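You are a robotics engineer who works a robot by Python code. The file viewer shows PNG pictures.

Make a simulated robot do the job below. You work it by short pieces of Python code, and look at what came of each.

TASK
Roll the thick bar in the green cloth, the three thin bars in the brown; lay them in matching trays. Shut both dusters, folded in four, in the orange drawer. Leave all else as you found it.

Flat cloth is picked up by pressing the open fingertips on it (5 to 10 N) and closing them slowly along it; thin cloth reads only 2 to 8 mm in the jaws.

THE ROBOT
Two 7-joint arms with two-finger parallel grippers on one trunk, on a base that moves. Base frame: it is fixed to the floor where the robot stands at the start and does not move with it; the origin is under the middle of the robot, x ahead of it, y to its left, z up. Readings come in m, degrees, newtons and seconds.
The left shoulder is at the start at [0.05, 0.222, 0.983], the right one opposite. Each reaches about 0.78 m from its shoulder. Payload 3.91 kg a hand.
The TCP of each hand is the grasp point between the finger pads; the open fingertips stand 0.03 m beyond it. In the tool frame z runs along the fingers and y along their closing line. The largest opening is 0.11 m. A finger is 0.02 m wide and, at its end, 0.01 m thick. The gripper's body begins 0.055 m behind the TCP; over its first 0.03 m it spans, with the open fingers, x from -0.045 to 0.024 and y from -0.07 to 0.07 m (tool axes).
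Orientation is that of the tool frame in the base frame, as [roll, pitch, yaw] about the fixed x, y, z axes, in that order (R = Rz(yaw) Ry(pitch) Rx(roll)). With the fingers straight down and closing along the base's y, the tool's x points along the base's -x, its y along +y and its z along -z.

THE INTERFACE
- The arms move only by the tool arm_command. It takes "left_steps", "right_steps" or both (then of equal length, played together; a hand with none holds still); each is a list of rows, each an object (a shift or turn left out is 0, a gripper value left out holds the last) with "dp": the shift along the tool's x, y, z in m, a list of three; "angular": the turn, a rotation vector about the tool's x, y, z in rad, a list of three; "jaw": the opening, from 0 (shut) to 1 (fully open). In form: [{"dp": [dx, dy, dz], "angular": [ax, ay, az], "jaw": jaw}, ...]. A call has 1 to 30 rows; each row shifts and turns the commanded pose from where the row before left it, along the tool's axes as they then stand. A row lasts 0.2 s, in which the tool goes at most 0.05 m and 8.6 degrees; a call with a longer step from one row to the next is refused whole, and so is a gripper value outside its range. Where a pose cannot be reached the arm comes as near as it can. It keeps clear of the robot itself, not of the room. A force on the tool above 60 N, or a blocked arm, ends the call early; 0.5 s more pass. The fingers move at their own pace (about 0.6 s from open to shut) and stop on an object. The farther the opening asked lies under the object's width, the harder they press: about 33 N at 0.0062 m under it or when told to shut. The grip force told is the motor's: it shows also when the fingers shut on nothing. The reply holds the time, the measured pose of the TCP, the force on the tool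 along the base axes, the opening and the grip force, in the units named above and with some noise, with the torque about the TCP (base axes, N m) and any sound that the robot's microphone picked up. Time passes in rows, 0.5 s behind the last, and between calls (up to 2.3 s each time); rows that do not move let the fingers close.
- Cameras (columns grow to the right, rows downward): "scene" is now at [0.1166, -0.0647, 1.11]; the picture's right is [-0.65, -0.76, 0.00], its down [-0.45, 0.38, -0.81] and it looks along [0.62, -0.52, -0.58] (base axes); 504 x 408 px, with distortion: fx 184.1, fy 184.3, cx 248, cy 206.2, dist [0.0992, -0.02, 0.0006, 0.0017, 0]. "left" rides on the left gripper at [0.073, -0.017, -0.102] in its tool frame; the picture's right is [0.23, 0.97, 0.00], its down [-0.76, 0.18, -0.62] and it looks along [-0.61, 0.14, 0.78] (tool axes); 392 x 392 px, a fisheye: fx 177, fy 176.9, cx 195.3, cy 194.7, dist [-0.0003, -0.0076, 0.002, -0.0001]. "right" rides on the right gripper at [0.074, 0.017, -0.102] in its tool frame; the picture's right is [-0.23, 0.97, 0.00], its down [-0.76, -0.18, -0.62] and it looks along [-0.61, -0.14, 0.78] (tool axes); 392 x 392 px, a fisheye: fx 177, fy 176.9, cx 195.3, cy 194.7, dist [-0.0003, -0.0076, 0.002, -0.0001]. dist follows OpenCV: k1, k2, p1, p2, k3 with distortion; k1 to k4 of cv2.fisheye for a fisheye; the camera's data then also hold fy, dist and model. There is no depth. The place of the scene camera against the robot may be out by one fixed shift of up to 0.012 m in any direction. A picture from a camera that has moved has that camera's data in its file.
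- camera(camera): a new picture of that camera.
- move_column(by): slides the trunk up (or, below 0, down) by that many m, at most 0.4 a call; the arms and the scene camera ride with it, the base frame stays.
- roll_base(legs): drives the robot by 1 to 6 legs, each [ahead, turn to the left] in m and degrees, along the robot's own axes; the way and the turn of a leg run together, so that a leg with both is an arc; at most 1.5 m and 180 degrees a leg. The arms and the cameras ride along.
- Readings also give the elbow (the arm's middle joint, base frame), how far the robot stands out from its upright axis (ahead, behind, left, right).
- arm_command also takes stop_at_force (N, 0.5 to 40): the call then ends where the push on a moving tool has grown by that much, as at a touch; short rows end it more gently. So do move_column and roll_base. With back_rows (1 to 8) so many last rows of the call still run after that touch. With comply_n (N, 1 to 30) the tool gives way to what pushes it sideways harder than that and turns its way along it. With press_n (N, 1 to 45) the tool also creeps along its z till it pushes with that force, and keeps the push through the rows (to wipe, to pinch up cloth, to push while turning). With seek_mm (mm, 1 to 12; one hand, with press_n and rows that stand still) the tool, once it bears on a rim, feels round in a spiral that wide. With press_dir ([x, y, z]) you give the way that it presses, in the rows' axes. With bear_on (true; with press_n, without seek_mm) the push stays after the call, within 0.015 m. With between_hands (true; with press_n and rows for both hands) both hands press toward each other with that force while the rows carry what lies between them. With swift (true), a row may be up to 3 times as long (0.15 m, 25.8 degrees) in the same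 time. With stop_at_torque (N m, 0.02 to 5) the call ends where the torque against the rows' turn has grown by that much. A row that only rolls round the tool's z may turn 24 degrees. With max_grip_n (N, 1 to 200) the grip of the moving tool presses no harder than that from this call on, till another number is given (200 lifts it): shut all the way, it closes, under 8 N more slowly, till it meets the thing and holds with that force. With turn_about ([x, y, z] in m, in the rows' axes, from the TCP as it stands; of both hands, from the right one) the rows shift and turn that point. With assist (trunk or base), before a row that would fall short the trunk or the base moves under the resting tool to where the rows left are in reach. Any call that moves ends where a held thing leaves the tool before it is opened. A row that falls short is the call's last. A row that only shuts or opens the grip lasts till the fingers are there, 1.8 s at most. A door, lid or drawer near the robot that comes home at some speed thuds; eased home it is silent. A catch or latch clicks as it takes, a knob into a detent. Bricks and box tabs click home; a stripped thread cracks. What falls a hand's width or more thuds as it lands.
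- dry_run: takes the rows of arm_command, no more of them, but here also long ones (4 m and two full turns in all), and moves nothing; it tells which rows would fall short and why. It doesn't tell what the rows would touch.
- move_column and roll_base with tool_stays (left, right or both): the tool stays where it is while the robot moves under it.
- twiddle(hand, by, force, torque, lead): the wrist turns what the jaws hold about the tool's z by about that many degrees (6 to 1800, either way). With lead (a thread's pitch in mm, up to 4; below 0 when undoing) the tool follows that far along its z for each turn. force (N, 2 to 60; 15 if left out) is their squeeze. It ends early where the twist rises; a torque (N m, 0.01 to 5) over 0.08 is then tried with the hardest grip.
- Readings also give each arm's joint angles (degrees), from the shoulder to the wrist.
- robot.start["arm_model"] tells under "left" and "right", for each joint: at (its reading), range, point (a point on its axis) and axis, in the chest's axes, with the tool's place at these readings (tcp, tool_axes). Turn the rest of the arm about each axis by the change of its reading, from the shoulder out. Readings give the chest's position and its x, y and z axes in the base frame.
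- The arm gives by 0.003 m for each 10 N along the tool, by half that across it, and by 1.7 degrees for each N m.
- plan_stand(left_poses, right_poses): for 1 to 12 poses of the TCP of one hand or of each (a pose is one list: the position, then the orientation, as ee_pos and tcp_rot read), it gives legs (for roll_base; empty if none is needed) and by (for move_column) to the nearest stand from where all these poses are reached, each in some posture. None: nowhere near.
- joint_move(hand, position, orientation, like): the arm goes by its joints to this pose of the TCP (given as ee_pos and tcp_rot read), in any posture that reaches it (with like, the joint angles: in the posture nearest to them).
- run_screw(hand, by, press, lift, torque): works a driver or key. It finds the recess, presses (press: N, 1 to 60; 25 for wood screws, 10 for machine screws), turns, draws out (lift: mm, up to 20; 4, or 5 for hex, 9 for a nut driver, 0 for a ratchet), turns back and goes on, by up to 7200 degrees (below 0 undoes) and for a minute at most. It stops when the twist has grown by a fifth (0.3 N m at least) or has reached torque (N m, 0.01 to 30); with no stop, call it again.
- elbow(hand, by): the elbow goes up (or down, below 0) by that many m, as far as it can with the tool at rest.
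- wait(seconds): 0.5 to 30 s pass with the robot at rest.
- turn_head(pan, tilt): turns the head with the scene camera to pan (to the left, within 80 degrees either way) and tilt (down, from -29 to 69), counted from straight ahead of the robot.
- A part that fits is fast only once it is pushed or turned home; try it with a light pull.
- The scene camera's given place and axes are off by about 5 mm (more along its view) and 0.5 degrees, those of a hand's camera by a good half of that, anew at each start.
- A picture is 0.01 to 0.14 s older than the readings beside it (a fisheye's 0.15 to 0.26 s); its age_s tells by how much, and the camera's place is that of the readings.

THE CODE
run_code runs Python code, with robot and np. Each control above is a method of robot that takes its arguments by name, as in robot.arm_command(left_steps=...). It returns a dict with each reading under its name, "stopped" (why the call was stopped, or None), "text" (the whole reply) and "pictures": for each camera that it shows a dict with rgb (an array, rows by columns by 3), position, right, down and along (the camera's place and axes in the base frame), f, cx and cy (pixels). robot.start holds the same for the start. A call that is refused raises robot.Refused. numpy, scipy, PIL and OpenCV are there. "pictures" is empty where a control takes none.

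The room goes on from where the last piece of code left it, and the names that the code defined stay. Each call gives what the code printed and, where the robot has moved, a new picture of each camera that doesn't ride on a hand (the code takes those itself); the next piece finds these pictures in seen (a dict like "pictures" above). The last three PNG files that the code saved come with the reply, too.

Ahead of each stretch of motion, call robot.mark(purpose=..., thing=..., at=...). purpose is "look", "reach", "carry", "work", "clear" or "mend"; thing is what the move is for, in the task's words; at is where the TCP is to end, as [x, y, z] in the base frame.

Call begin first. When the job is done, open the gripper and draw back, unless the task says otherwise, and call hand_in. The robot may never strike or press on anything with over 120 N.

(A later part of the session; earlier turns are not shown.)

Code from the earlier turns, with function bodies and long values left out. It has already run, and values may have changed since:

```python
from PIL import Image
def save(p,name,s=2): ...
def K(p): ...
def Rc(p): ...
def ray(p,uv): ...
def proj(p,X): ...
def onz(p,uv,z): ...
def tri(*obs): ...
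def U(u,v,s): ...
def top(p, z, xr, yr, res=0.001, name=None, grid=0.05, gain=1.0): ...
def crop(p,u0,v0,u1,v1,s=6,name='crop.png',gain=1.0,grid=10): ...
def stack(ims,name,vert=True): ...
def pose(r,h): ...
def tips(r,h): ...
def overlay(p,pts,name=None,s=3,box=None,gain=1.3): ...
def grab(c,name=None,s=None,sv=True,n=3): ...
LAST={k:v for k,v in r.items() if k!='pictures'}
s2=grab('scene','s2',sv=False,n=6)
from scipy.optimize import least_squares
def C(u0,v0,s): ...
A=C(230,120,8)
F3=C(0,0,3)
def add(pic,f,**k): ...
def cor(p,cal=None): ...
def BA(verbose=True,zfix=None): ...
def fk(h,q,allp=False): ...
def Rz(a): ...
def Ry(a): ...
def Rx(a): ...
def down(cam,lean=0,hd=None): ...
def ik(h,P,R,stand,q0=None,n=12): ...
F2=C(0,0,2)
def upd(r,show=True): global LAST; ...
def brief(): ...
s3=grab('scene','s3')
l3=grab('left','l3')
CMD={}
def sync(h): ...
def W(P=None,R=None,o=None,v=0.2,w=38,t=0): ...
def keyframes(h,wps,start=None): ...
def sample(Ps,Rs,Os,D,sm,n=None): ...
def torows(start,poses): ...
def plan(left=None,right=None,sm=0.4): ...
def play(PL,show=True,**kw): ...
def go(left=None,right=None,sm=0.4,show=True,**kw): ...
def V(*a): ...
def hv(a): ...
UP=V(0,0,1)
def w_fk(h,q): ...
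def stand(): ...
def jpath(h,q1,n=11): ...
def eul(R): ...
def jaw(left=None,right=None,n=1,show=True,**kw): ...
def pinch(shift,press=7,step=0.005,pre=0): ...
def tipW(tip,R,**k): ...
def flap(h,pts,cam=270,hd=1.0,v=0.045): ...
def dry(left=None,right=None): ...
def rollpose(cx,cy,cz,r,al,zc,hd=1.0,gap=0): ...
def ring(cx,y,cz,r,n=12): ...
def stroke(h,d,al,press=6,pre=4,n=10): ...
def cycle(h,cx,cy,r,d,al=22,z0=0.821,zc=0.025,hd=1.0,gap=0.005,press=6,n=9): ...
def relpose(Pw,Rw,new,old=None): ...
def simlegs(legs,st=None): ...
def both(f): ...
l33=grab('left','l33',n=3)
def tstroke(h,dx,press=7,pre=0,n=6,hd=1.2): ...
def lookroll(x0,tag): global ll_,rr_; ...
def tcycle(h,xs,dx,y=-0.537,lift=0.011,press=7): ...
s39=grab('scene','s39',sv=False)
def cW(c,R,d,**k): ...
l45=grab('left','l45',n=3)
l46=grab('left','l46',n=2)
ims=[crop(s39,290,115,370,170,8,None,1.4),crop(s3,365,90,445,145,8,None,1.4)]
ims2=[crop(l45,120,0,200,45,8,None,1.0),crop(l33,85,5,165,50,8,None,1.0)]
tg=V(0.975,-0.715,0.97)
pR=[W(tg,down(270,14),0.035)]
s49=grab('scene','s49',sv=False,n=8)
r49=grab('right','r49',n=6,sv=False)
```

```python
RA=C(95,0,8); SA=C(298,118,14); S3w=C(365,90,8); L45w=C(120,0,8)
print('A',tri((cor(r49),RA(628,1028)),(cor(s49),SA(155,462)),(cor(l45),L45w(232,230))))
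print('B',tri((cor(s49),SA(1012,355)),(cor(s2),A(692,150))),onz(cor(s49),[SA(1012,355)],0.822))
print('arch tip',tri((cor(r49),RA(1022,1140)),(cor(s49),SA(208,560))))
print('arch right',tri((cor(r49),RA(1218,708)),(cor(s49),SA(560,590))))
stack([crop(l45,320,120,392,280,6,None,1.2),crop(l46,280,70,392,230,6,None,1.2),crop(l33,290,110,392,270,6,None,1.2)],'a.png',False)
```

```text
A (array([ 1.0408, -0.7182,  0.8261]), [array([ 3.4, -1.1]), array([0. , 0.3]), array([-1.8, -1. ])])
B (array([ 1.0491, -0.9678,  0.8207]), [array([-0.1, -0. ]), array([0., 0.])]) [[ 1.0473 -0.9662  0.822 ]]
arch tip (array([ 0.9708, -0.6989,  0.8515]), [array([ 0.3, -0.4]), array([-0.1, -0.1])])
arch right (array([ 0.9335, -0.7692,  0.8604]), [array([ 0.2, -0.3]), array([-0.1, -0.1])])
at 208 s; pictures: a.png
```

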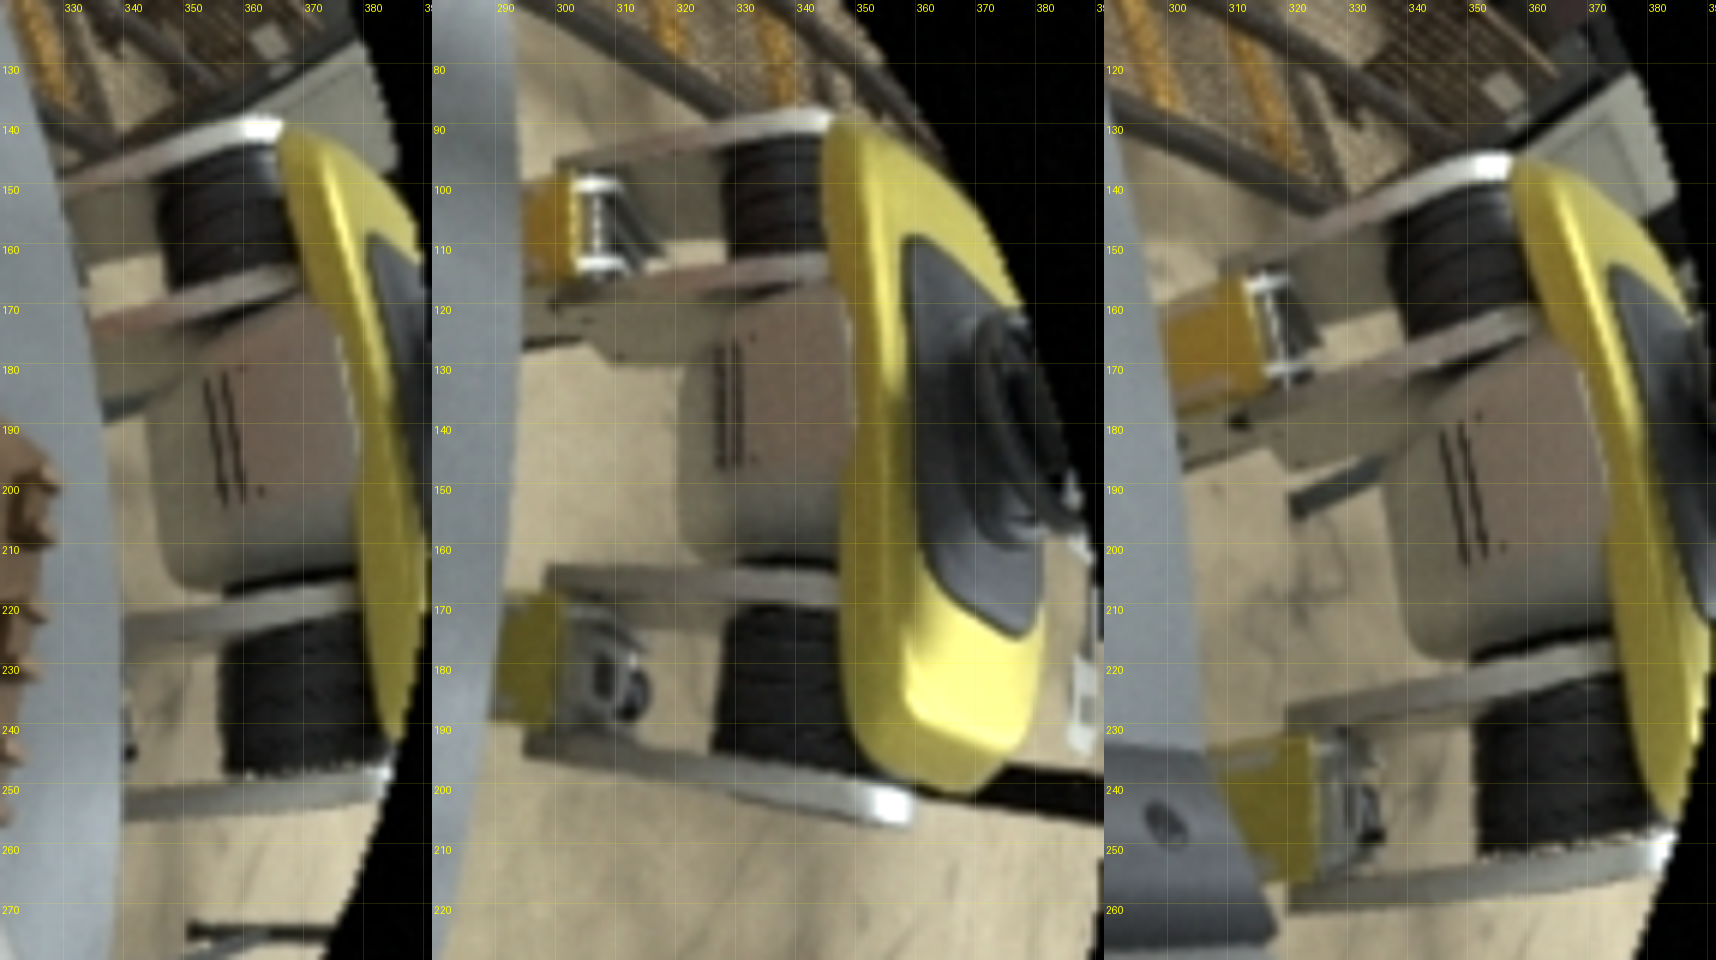

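```python
def inrob(p):
    q=dict(cor(p)); x,y,h=p['state']['robot x, y, heading']; Q=Rz(-h)
    q['position']=Q@(q['position']-V(x,y,0))
    for k in('right','down','along'): q[k]=Q@q[k]
    return q
a,b,c=inrob(l45),inrob(l46),inrob(l33)
f45=C(320,120,6); f46=lambda x,y:C(280,70,6)(x-432,y); f33=lambda x,y:C(290,110,6)(x-1104,y)
print('slot end',tri((a,f45(226,503)),(b,f46(720,470)),(c,f33(1466,565))))
print('left thigh plate corner',tri((b,f46(567,600)),(c,f33(1312,738))))
print('right thigh plate corner',tri((b,f46(578,262)),(c,f33(1268,378))))
print('pelvis corner',tri((a,f45(280,128)),(b,f46(828,118)),(c,f33(1512,158))))
print('knees',tri((inrob(s3),F3(622,1062)),(inrob(l3),F2(497,72))),tri((inrob(s3),F3(830,1008)),(inrob(l3),F2(381,45))))
cA=V(1.041,-0.718,0.826); cB=V(1.048,-0.967,0.821)
for st in [(0.36,-0.74,2.7,1.18),(0.36,-0.74,2.7,1.10),(0.33,-0.74,2.7,1.10)]:
  for ln in (25,35):
    R=down(360,ln)
    print(st,ln,'L',ik('left',cA+V(0.005,-0.02,0)-R[:,2]*0.03,R,st,[70,10,-80,50,-130,60,20],1),'R',ik('right',cB+V(0,0.025,0)-R[:,2]*0.03,R,st,[70,20,-80,50,50,-60,-140],1))
```

```text
slot end (array([0.0326, 0.0274, 0.8005]), [array([-0.4,  0.7]), array([ 0.1, -0.1]), array([ 0.4, -0.6])])
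left thigh plate corner (array([0.0355, 0.0849, 0.7018]), [array([-0.1,  0.3]), array([ 0.1, -0.3])])
right thigh plate corner (array([ 0.0473, -0.0943,  0.7113]), [array([-0.1,  0.6]), array([ 0.1, -0.7])])
pelvis corner (array([ 0.0268, -0.1333,  0.8781]), [array([0. , 0.4]), array([ 0.1, -0.6]), array([-0.1,  0.3])])
knees (array([0.1456, 0.1055, 0.5435]), [array([-0.5,  0.1]), array([-0.3, -0.2])]) (array([ 0.1433, -0.1163,  0.5079]), [array([-0.4,  0. ]), array([-0.3, -0.1])])
(0.36, -0.74, 2.7, 1.18) 25 L [] R [(array([  71.,   23.,  -85.,   44.,   68.,  -54., -154.]), array([ 0.69, -1.04,  1.09]))]
(0.36, -0.74, 2.7, 1.18) 35 L [] R [(array([  70.,   30.,  -89.,   58.,   56.,  -44., -138.]), array([ 0.68, -1.08,  1.09]))]
(0.36, -0.74, 2.7, 1.1) 25 L [] R [(array([  80.,   28.,  -87.,   54.,   72.,  -61., -150.]), array([ 0.7 , -1.07,  1.05]))]
(0.36, -0.74, 2.7, 1.1) 35 L [(array([  82.,  -11.,  -98.,   30., -116.,   56.,   53.]), array([ 0.69, -0.58,  1.06]))] R [(array([  78.,   34.,  -89.,   67.,   60.,  -53., -138.]), array([ 0.68, -1.1 ,  1.05]))]
(0.33, -0.74, 2.7, 1.1) 25 L [] R [(array([  80.,   18.,  -83.,   35.,   74.,  -60., -161.]), array([ 0.68, -1.02,  1.05]))]
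(0.33, -0.74, 2.7, 1.1) 35 L [] R [(array([  79.,   28.,  -89.,   54.,   65.,  -51., -146.]), array([ 0.66, -1.07,  1.05]))]
at 208 s; pictures: none, as the robot has not moved
```

```python
SW=(0.39,-0.745,1.5)
def solvelegs(f,x0,target):
    def sim(legs):
        x,y,h=LAST['robot x, y, heading']
        for a,t in legs:
            for _ in range(50):
                h+=t/100; x+=a/50*np.cos(np.radians(h)); y+=a/50*np.sin(np.radians(h)); h+=t/100
        return np.array([x,y,h])
    s=least_squares(lambda v:(sim(f(v))-np.array(target))*[100,100,1],x0); return [[float(a),float(t)] for a,t in f(s.x)]
legs=solvelegs(lambda v:[[v[0],-88],[v[1],0],[0.15,v[2]]],[-0.15,0.35,87],SW); print(legs)
# clearance of the left hip corner to the handle and of the right knee to the leg
x,y,h=LAST['robot x, y, heading']; mx=0; mk=9
for a,t in legs:
    for _ in range(50):
        h+=t/100; x+=a/50*np.cos(np.radians(h)); y+=a/50*np.sin(np.radians(h)); h+=t/100
        for c_ in([0.06,0.16,0],[-0.12,0.16,0]): mx=max(mx,(Rz(h)@c_)[0]+x)
        for c_ in([0.19,-0.15,0],[0.19,0.15,0],[0.1,-0.23,0],[0.1,0.23,0]): mk=min(mk,np.linalg.norm((Rz(h)@c_)[:2]+[x,y]-np.array([0.602,-0.957])))
print(mx,mk)
stW=(SW[0]+0.004,SW[1],SW[2],1.182)
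RA_=down(360,30,-15); RB_=down(360,24,0)
print(ik('left',cA+V(0.005,-0.02,0)-RA_[:,2]*0.03,RA_,stW,[70,10,-80,50,-130,60,20],1),ik('right',cB+V(0,0.025,0)-RB_[:,2]*0.03,RB_,stW,[70,20,-80,50,50,-60,-140],1))
pL=[W(V(0.79,-0.26,0.99),down(360,12,-8),0.03)]; pR=[W(V(0.92,-0.67,0.99)),W(V(0.80,-0.56,0.99),down(360,12,2),0.03)]
dry(left=pL,right=pR)
```

```text
[[-0.1514910062269613, -88.0], [0.3707227923132858, 0.0], [0.15, 86.80000000000007]]
0.47295847593870777 0.06477462310743627
[(array([  74.,   -0.,  -96.,   42., -115.,   49.,   37.]), array([ 0.72, -0.54,  1.1 ]))] [(array([  72.,   27.,  -88.,   57.,   65.,  -56., -141.]), array([ 0.71, -1.08,  1.1 ]))]
every row is in reach
at 208 s; pictures: scene
```

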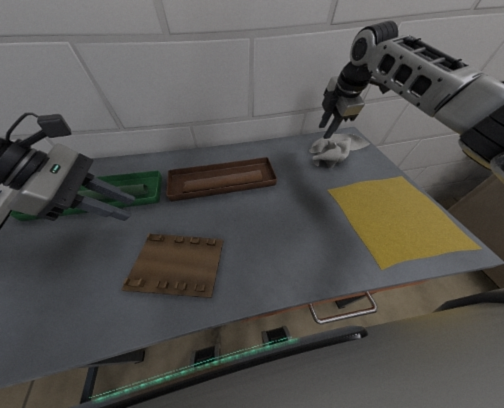

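```python
robot.mark(purpose="reach",thing="the white duster's two far corners",at=[1.03,-0.94,0.90])
go(left=pL,right=pR,show=False)
upd(robot.roll_base(legs=legs)); sync('left'); sync('right')
s50=grab('scene','s50'); l50=grab('left','l50',n=2); r50=grab('right','r50',n=2)
```

```text
t 224.4 stopped: stopped in leg 3: the robot was blocked (trunk on something outside, left, 0.72 m up); the commanded pose is now the measured one base [0.2926, -0.6766, -70.9] chest 1.1826
  left [0.5262, -1.0583, 0.9897] [179.9, -12.2, -81.4] F [-0.3, -0.6, -0.5] open 0.0302 grip 0.2 q [68, 31, -66, 111, -115, 102, 60] elb [0.732, -0.841, 1.091]
  right [0.2426, -1.1526, 0.9889] [179.7, -11.7, -71.5] F [1.6, 1.1, 1.9] open 0.0305 grip 0.0 q [72, 52, -69, 116, 72, -95, -118] elb [-0.046, -1.053, 1.126]
  >> the trunk leant on something, up to 38 N
  >> hardest press of base, trunk or arm so far: 37 N
  >> stops so far: 1
  >> stopped in leg 3: the robot was blocked (trunk on something outside, left, 0.72 m up); the commanded pose is now the measured one
at 224 s; hardest press of base, trunk or arm so far: 37 N; pictures: scene, s50.png, l50.png, r50.png
```

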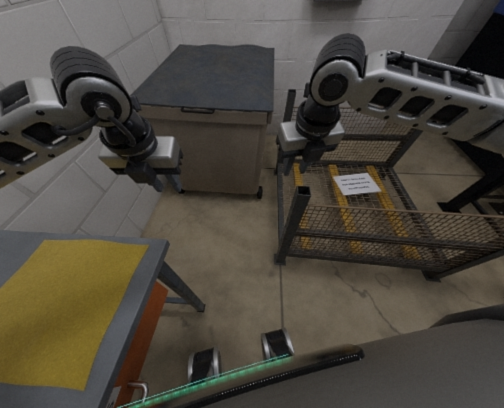

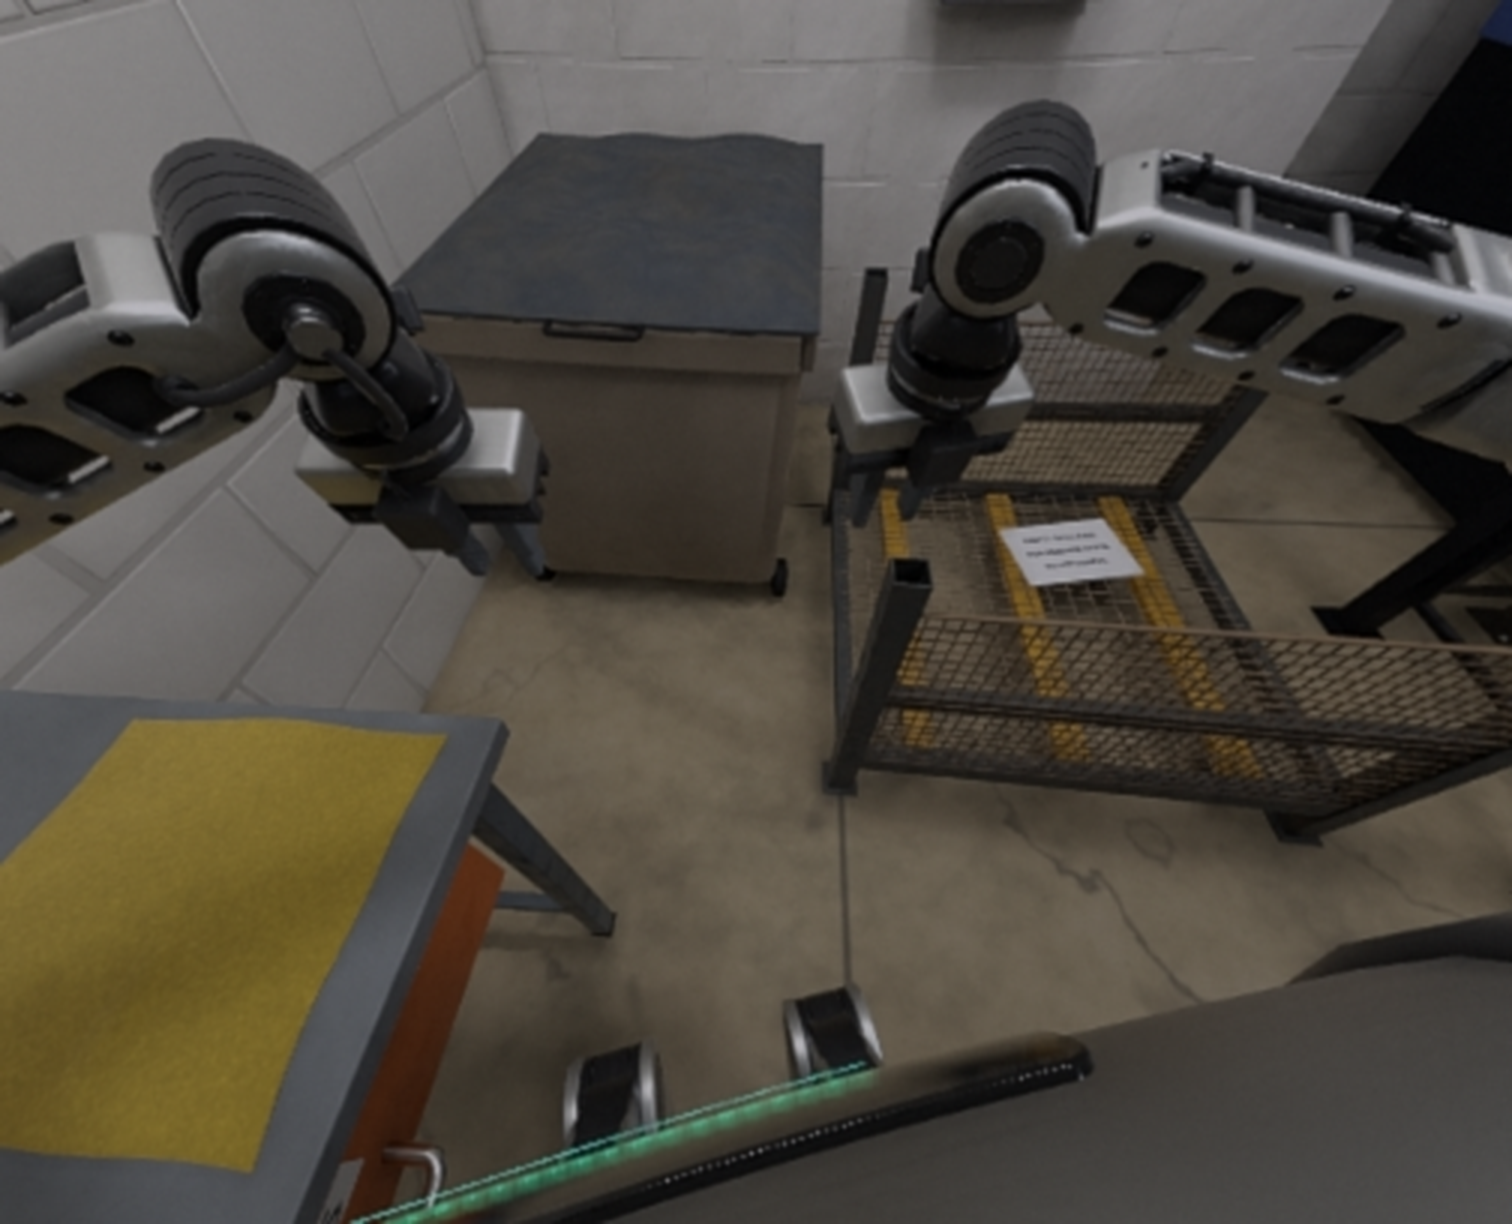

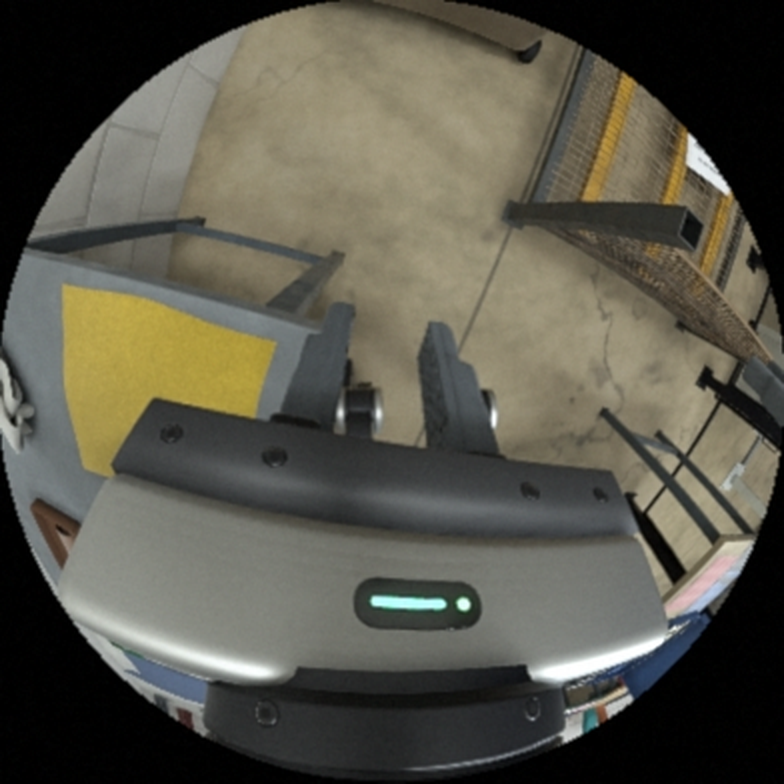

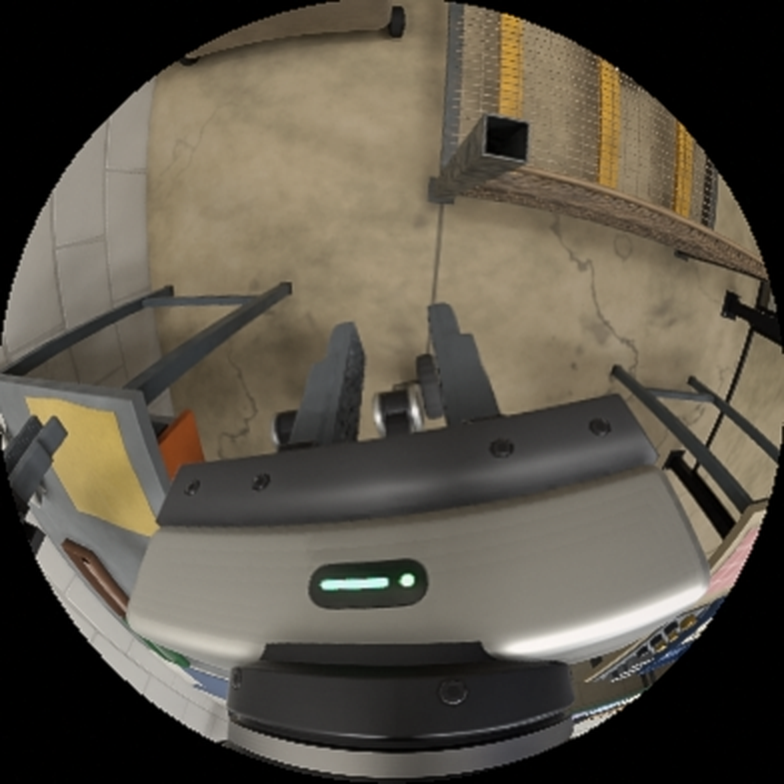

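```python
print(LAST['text'])
print('post top',tri((cor(s50),F3(910,572)),(cor(r50),F2(505,137)),(cor(l50),F2(688,226))))
print('handle bend',onz(cor(s50),[F3(437,1160)],0.72),'yellow',onz(cor(s50),[F3(252,1170),F3(447,736),F3(132,720)],0.8205))
legs=[[-0.17,0],[0,-21],[0.195,0],[0,94.6],[0.065,0]]
print(simlegs(legs[:1]),simlegs(legs[:3]),simlegs(legs))
```

```text
time: 224.4
left_ee_pos: [0.5262, -1.0583, 0.9897]
left_tcp_rot: [179.9, -12.2, -81.4]
left_wrist_force: [-0.3, -0.6, -0.5]
left_ft_torque: [0.0, 0.01, -0.09]
left_opening: 0.0302
left_gripper_force: 0.2
left_joint angles: [68.0, 31.2, -65.5, 110.7, -114.8, 102.0, 59.8]
left_elbow: [0.732, -0.841, 1.091]
right_ee_pos: [0.2426, -1.1526, 0.9889]
right_tcp_rot: [179.7, -11.7, -71.5]
right_wrist_force: [1.6, 1.1, 1.9]
right_ft_torque: [-0.06, 0.21, -0.21]
right_opening: 0.0305
right_gripper_force: 0.0
right_joint angles: [71.5, 51.7, -69.3, 116.5, 71.8, -95.1, -118.5]
right_elbow: [-0.046, -1.053, 1.126]
the trunk leant on something, up to 38 N
trunk travel left (down, up): [-0.425, 0.058]
robot x, y, heading: [0.2926, -0.6766, -70.9]
stands out: [0.51, 0.29, 0.43, 0.51]
chest position: [0.2931, -0.679, 1.1826]
chest axes: [[0.3297, -0.9441, -0.0002], [0.9441, 0.3297, 0.0], [0.0001, -0.0002, 1.0]]
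head pan, tilt: [-12.0, 52.0]
hardest press of base, trunk or arm so far: 37 N
stops so far: 1
stopped in leg 3: the robot was blocked (trunk on something outside, left, 0.72 m up); the commanded pose is now the measured one
post top (array([ 0.1549, -1.3209,  0.7174]), [array([1. , 0.1]), array([-2. , -0.9]), array([0.1, 0.3])])
handle bend [[ 0.5204 -0.7192  0.72  ]] yellow [[ 0.5823 -0.7194  0.8205]
 [ 0.5997 -0.9765  0.8205]
 [ 0.8619 -0.9638  0.8205]]
[  0.237  -0.516 -70.9  ] [  0.231  -0.711 -91.9  ] [ 0.295 -0.708  2.7  ]
at 224 s; hardest press of base, trunk or arm so far: 37 N; pictures: none, as the robot has not moved
```

```python
robot.mark(purpose="mend",thing="the stand at the dusters, clear of the drawer handle",at=[0.73,-0.87,0.99])
upd(robot.roll_base(legs=legs)); sync('left'); sync('right')
s51=grab('scene','s51'); l51=grab('left','l51',n=2); r51=grab('right','r51',n=2)
```

```text
t 233.2 stopped: None base [0.2912, -0.7072, 3.3] chest 1.1826
  left [0.7236, -0.5887, 0.9899] [179.9, -12.2, -7.5] F [1.5, 0.9, -0.4] open 0.0302 grip 0.1 q [68, 31, -66, 111, -115, 102, 60] elb [0.572, -0.331, 1.091]
  right [0.7354, -0.8872, 0.9892] [179.7, -11.7, 2.5] F [-1.3, 1.8, 2.5] open 0.0305 grip 0.1 q [71, 52, -69, 117, 72, -95, -118] elb [0.561, -1.137, 1.126]
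  >> hardest press of base, trunk or arm so far: 37 N
  >> stops so far: 1
at 233 s; hardest press of base, trunk or arm so far: 37 N; pictures: scene, s51.png, l51.png, r51.png
```

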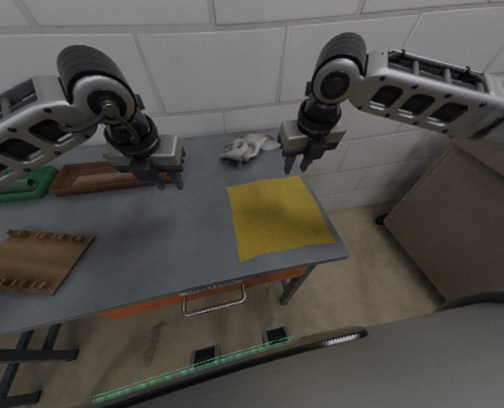

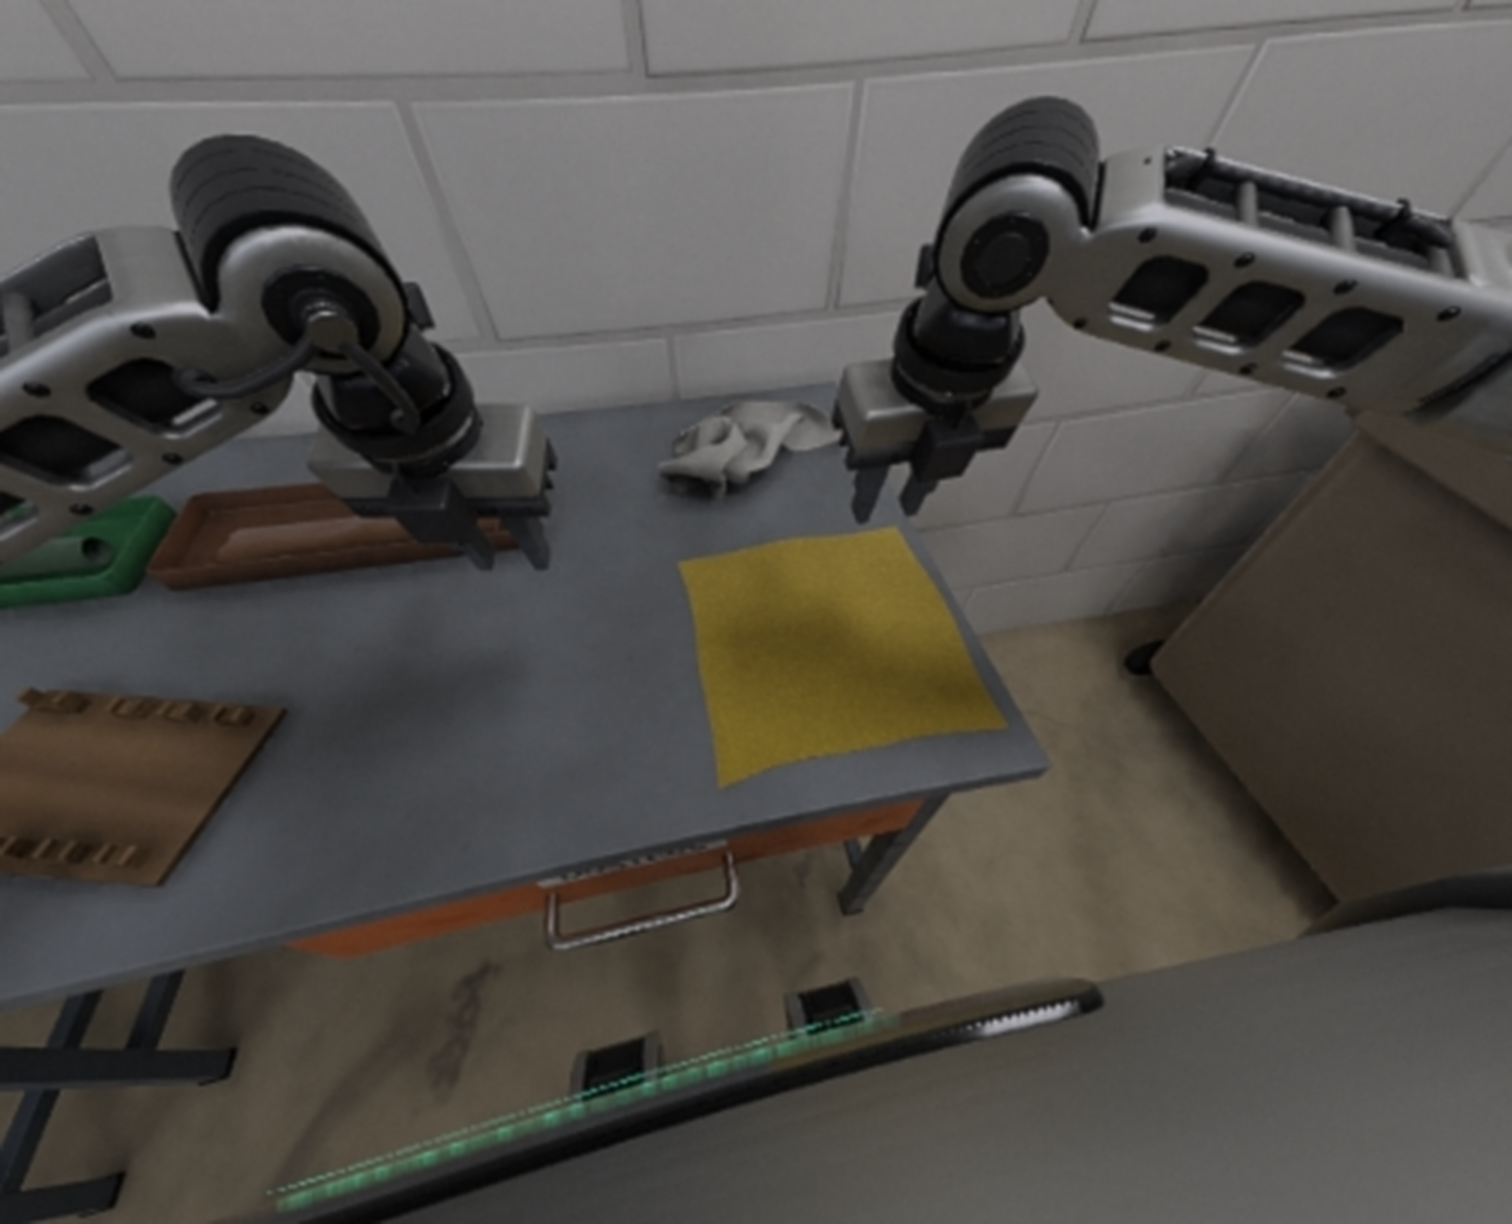

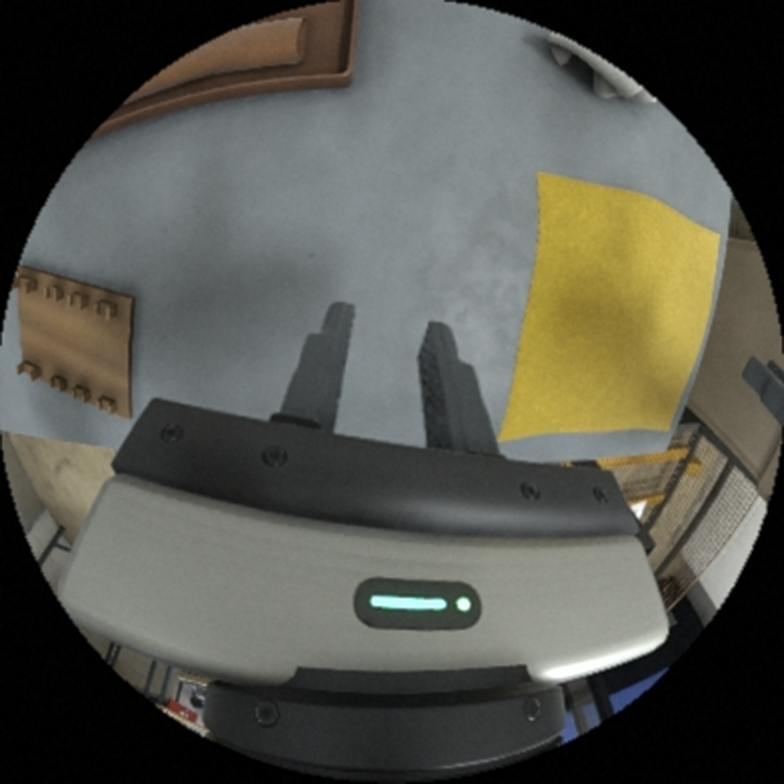

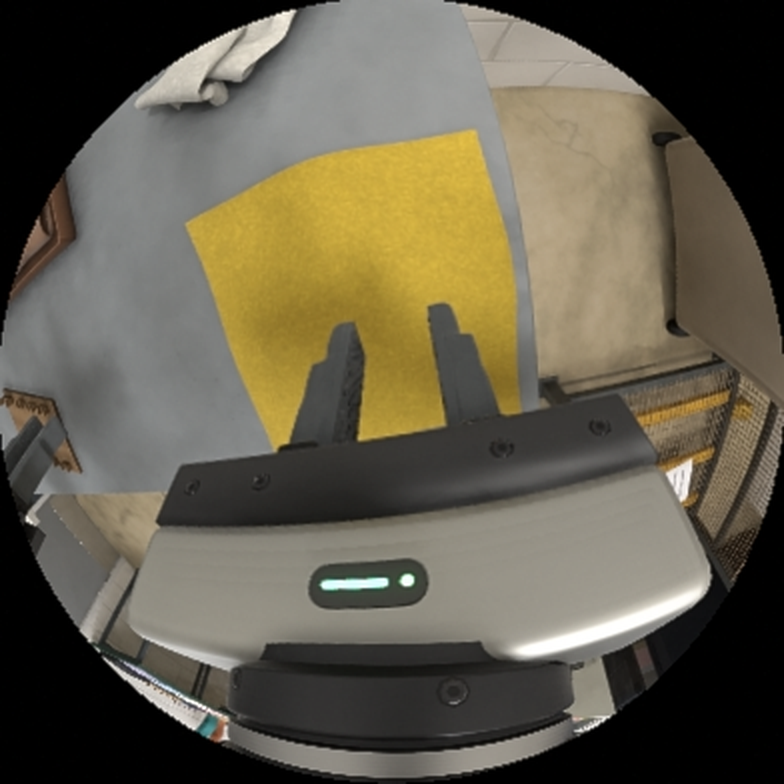

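```python
stack([top(cor(q),0.8205,(0.54,0.92),(-1.03,-0.67),0.0007,grid=0.02,gain=g) for q,g in((s51,1.5),(l51,1),(r51,1))],'a.png',False)
print(onz(cor(s51),[F3(720,787),F3(1007,727),F3(897,528),F3(679,563)],0.8205))
print(onz(cor(r51),[F2(477,129),F2(186,223)],0.8205),onz(cor(l51),[F2(499,442),F2(538,172)],0.8205))
```

```text
[[ 0.5814 -0.7238  0.8205]
 [ 0.5989 -0.9811  0.8205]
 [ 0.8576 -0.967   0.8205]
 [ 0.8417 -0.71    0.8205]]
[[ 0.858  -0.9694  0.8205]
 [ 0.8408 -0.7099  0.8205]] [[ 0.5816 -0.7256  0.8205]
 [ 0.8429 -0.7102  0.8205]]
at 233 s; hardest press of base, trunk or arm so far: 37 N; pictures: a.png
```

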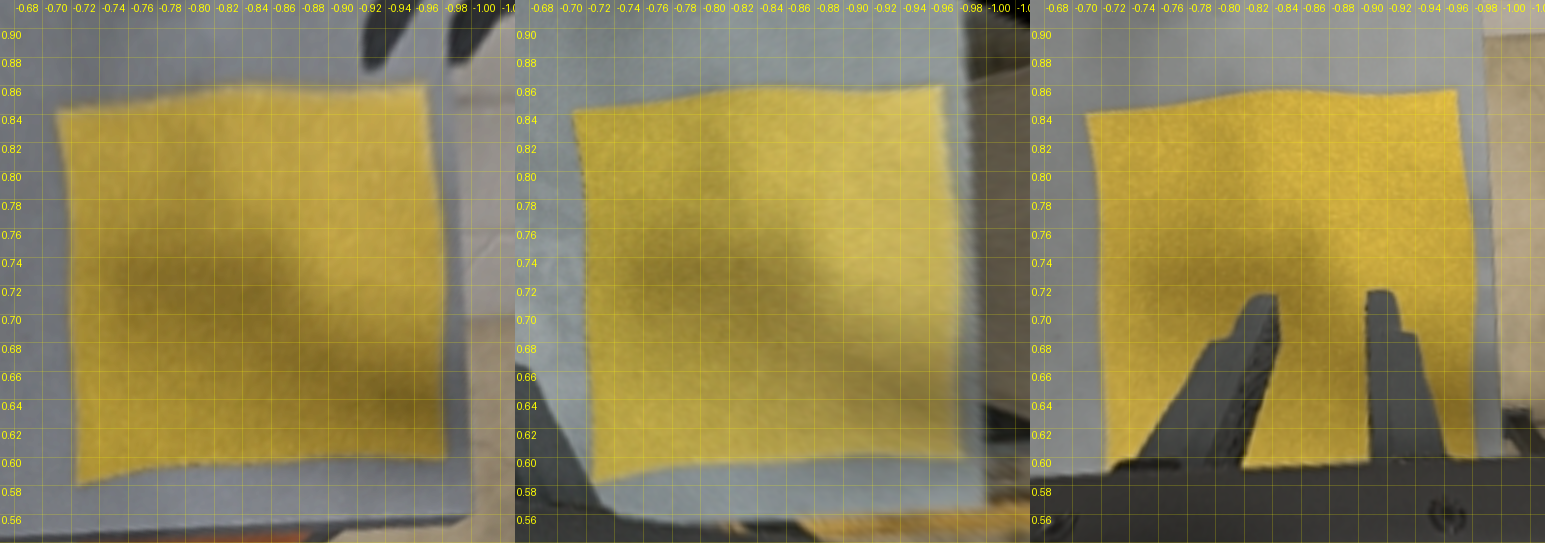

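```python
hdY=3.3; ex,ey=hv(hdY),hv(hdY+90)
ZS=0.8208
eL=V(0.8445,-0.745,ZS); eR=V(0.8555,-0.935,ZS)   # far edge points
nL=V(0.591,-0.760,ZS); nR=V(0.600,-0.949,ZS)     # near edge points
Ry0=down(270,0,hdY)
pl=eL-ex*0.016+UP*0.03; pr=eR-ex*0.016+UP*0.03
def foldpath(t0,t1,H,ln0,ln1,cam,hd,hend=0.012,n=6,v=0.09):
    out=[]
    for i in range(1,n+1):
        a=np.pi*i/n; s=(1-np.cos(a))/2
        out.append(tipW(t0+(t1-t0)*s+UP*(H*np.sin(a)+hend*s),down(cam,ln0+(ln1-ln0)*s,hd),v=v if i<n else v*0.6))
    return out
aL=[W(pl+UP*0.04,Ry0,0.022),W(pl+UP*0.003,v=0.07)]; aR=[W(pr+UP*0.04,Ry0,0.022),W(pr+UP*0.003,v=0.07)]
for ln in (35,45):
    dry(left=aL+foldpath(eL-ex*0.027,nL+ex*0.029,0.065,0,ln,270,hdY),right=aR+foldpath(eR-ex*0.027,nR+ex*0.029,0.065,0,ln,270,hdY))
robot.mark(purpose="reach",thing="the yellow duster's far edge",at=pr.tolist())
go(left=aL,right=aR)
r52=grab('right','r52',n=2); l52=grab('left','l52',n=2)
```

```text
right hand would fall short: row 7 (row 7: joint 4 at its end (1 is at the shoulder); short by 0.008 m and 1.0 degrees; another posture of the arm reaches the last pose; with assist the robot looks for a place from which the rows are in reach)
right hand would fall short: row 7 (row 7: joint 4 at its end (1 is at the shoulder); short by 0.028 m and 5.0 degrees; another posture of the arm reaches the last pose; with assist the robot looks for a place from which the rows are in reach)
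t 236.9 stopped: None base [0.2915, -0.7072, 3.3] chest 1.1826
  left [0.8287, -0.7464, 0.8538] [-179.9, 0.0, -86.6] F [1.3, 0.0, 0.8] open 0.0223 grip 0.0 q [72, -17, -82, 28, -110, 80, -45] elb [0.604, -0.573, 1.098]
  right [0.8401, -0.9362, 0.8535] [180.0, 0.2, -86.7] F [0.2, -0.6, 1.9] open 0.0216 grip 0.1 q [60, 36, -65, 70, 66, -87, -61] elb [0.588, -1.075, 1.064]
  >> left joints allow a turn about the tool's z of: [120.0, -220.0]
  >> right joints allow a turn about the tool's z of: [290.0, -110.0]
  >> hardest press of base, trunk or arm so far: 37 N
  >> stops so far: 1
at 237 s; hardest press of base, trunk or arm so far: 37 N; pictures: scene, r52.png, l52.png
```

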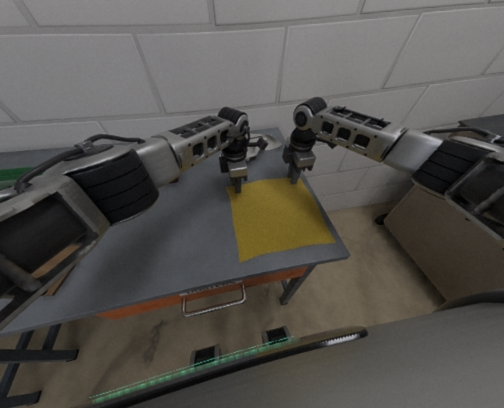

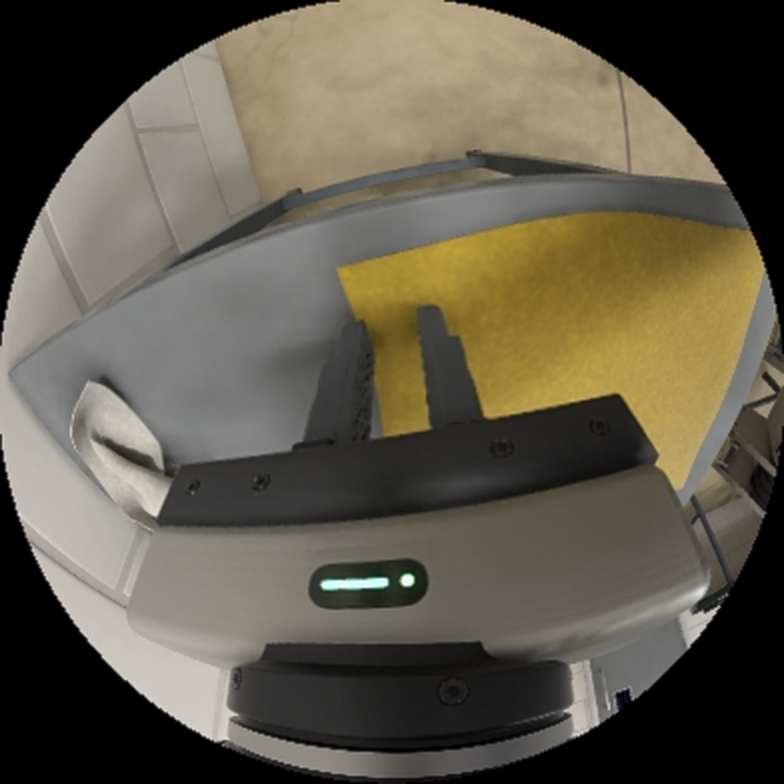

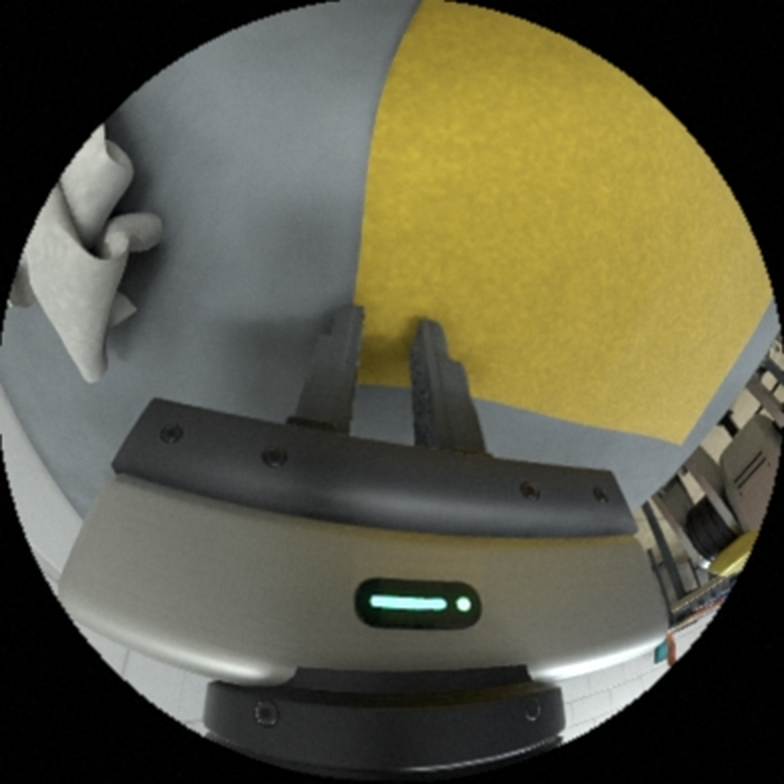

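```python
def pressboth(hs,f=7,n=5):
    r=upd(robot.arm_command(**{h+'_steps':[{'dp':[0,0,0]}]*n for h in hs},press_n=f),False)
    for h in hs: sync(h)
    print({h:(LAST[h+'_ee_pos'],LAST[h+'_wrist_force']) for h in hs})
robot.mark(purpose="work",thing="the yellow duster's far edge",at=(pr-ex*0.01).tolist())
pressboth(['left','right'])
pinch({'left':-ex*0.010,'right':-ex*0.010},step=0.0045)
def tip(h): return CMD[h][0]+CMD[h][1][:,2]*0.03
fL=foldpath(tip('left'),nL+ex*0.029,0.06,0,30,270,hdY); fR=foldpath(tip('right'),nR+ex*0.029,0.06,0,30,270,hdY)
dry(left=fL,right=fR)
r53=grab('right','r53',n=2); l53=grab('left','l53',n=2)
```

```text
{'left': ([0.8288, -0.7459, 0.8515], [1.4, 1.8, 7.6]), 'right': ([0.8399, -0.9359, 0.8515], [0.5, -1.1, 7.5])}
t 239.5 stopped: None base [0.2915, -0.7071, 3.3] chest 1.1826
  left [0.8203, -0.7474, 0.8516] [-179.4, -0.2, -86.7] F [3.8, -0.9, 7.4] open 0.0029 grip 4.9 q [71, -14, -83, 34, -110, 81, -41] elb [0.607, -0.558, 1.092]
  right [0.8301, -0.9358, 0.8516] [-179.4, 0.1, -86.5] F [3.0, 0.8, 6.6] open 0.0072 grip 14.8 q [58, 38, -65, 74, 65, -87, -59] elb [0.581, -1.083, 1.062]
  >> left joints allow a turn about the tool's z of: [130.0, -220.0]
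  >> right joints allow a turn about the tool's z of: [290.0, -110.0]
  >> hardest press of base, trunk or arm so far: 37 N
  >> stops so far: 1
every row is in reach
at 240 s; hardest press of base, trunk or arm so far: 37 N; pictures: scene, r53.png, l53.png
```

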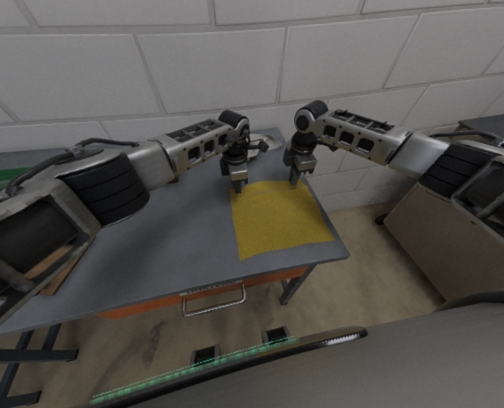

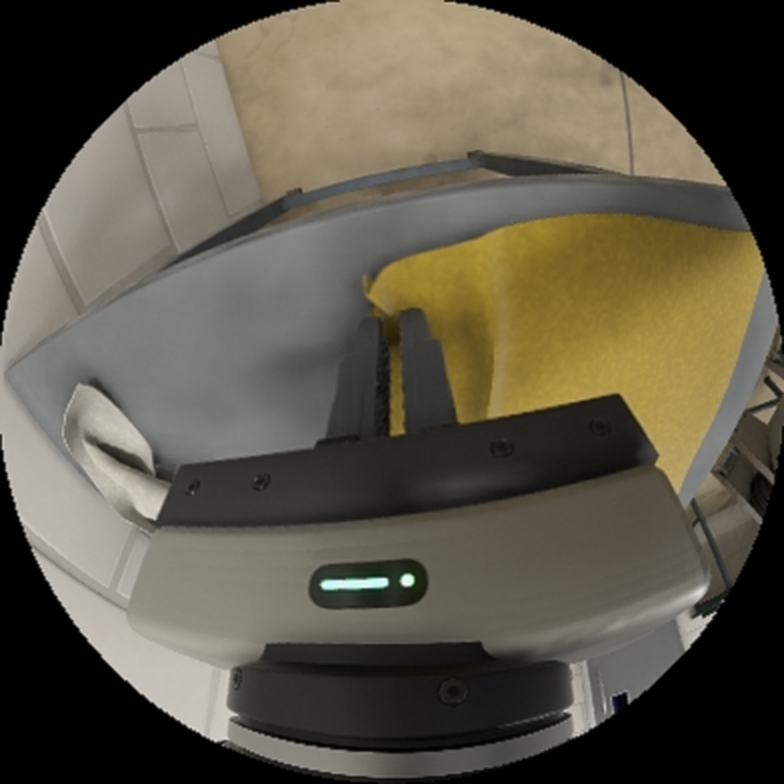

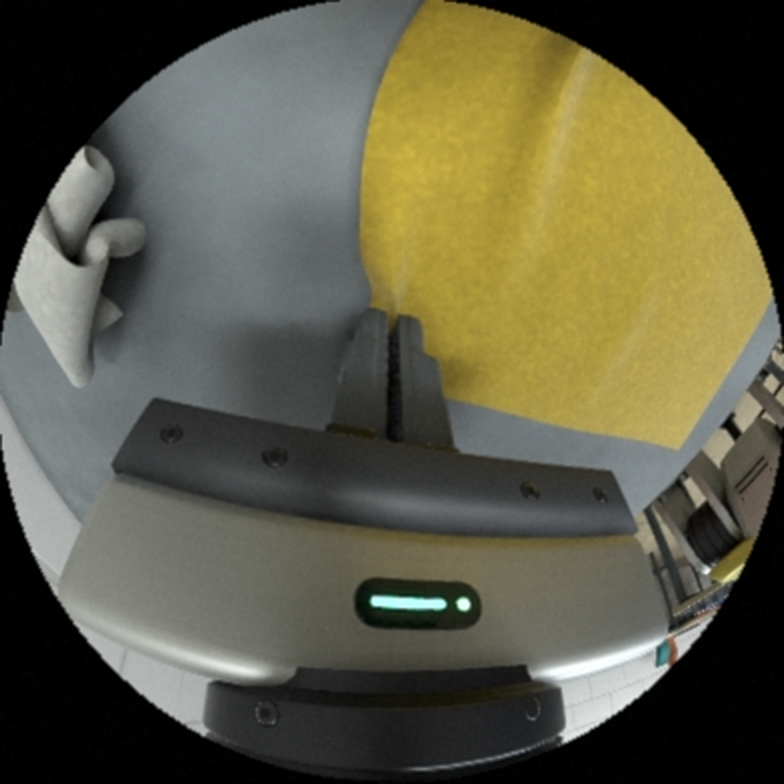

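```python
upd(robot.arm_command(left_steps=[{'jaw':0}],right_steps=[{'jaw':0}],max_grip_n=200))
r54=grab('right','r54',n=2,sv=False); l54=grab('left','l54',n=2,sv=False)
stack([crop(r54,160,100,260,220,7,None,1.2),crop(l54,160,100,260,220,7,None,1.2)],'a.png',False)
```

```text
t 239.8 stopped: None base [0.2915, -0.7072, 3.3] chest 1.1826
  left [0.8202, -0.7474, 0.8516] [-179.4, -0.3, -86.7] F [4.2, -0.5, 7.5] open 0.0029 grip 4.8 q [71, -14, -83, 34, -110, 81, -41] elb [0.607, -0.558, 1.092]
  right [0.83, -0.9358, 0.8516] [-179.5, 0.1, -86.5] F [2.8, 0.9, 6.9] open 0.0072 grip 14.7 q [58, 38, -65, 74, 65, -87, -59] elb [0.581, -1.083, 1.062]
  >> left joints allow a turn about the tool's z of: [130.0, -220.0]
  >> right joints allow a turn about the tool's z of: [290.0, -110.0]
  >> hardest press of base, trunk or arm so far: 37 N
  >> stops so far: 1
at 240 s; hardest press of base, trunk or arm so far: 37 N; pictures: scene, a.png
```

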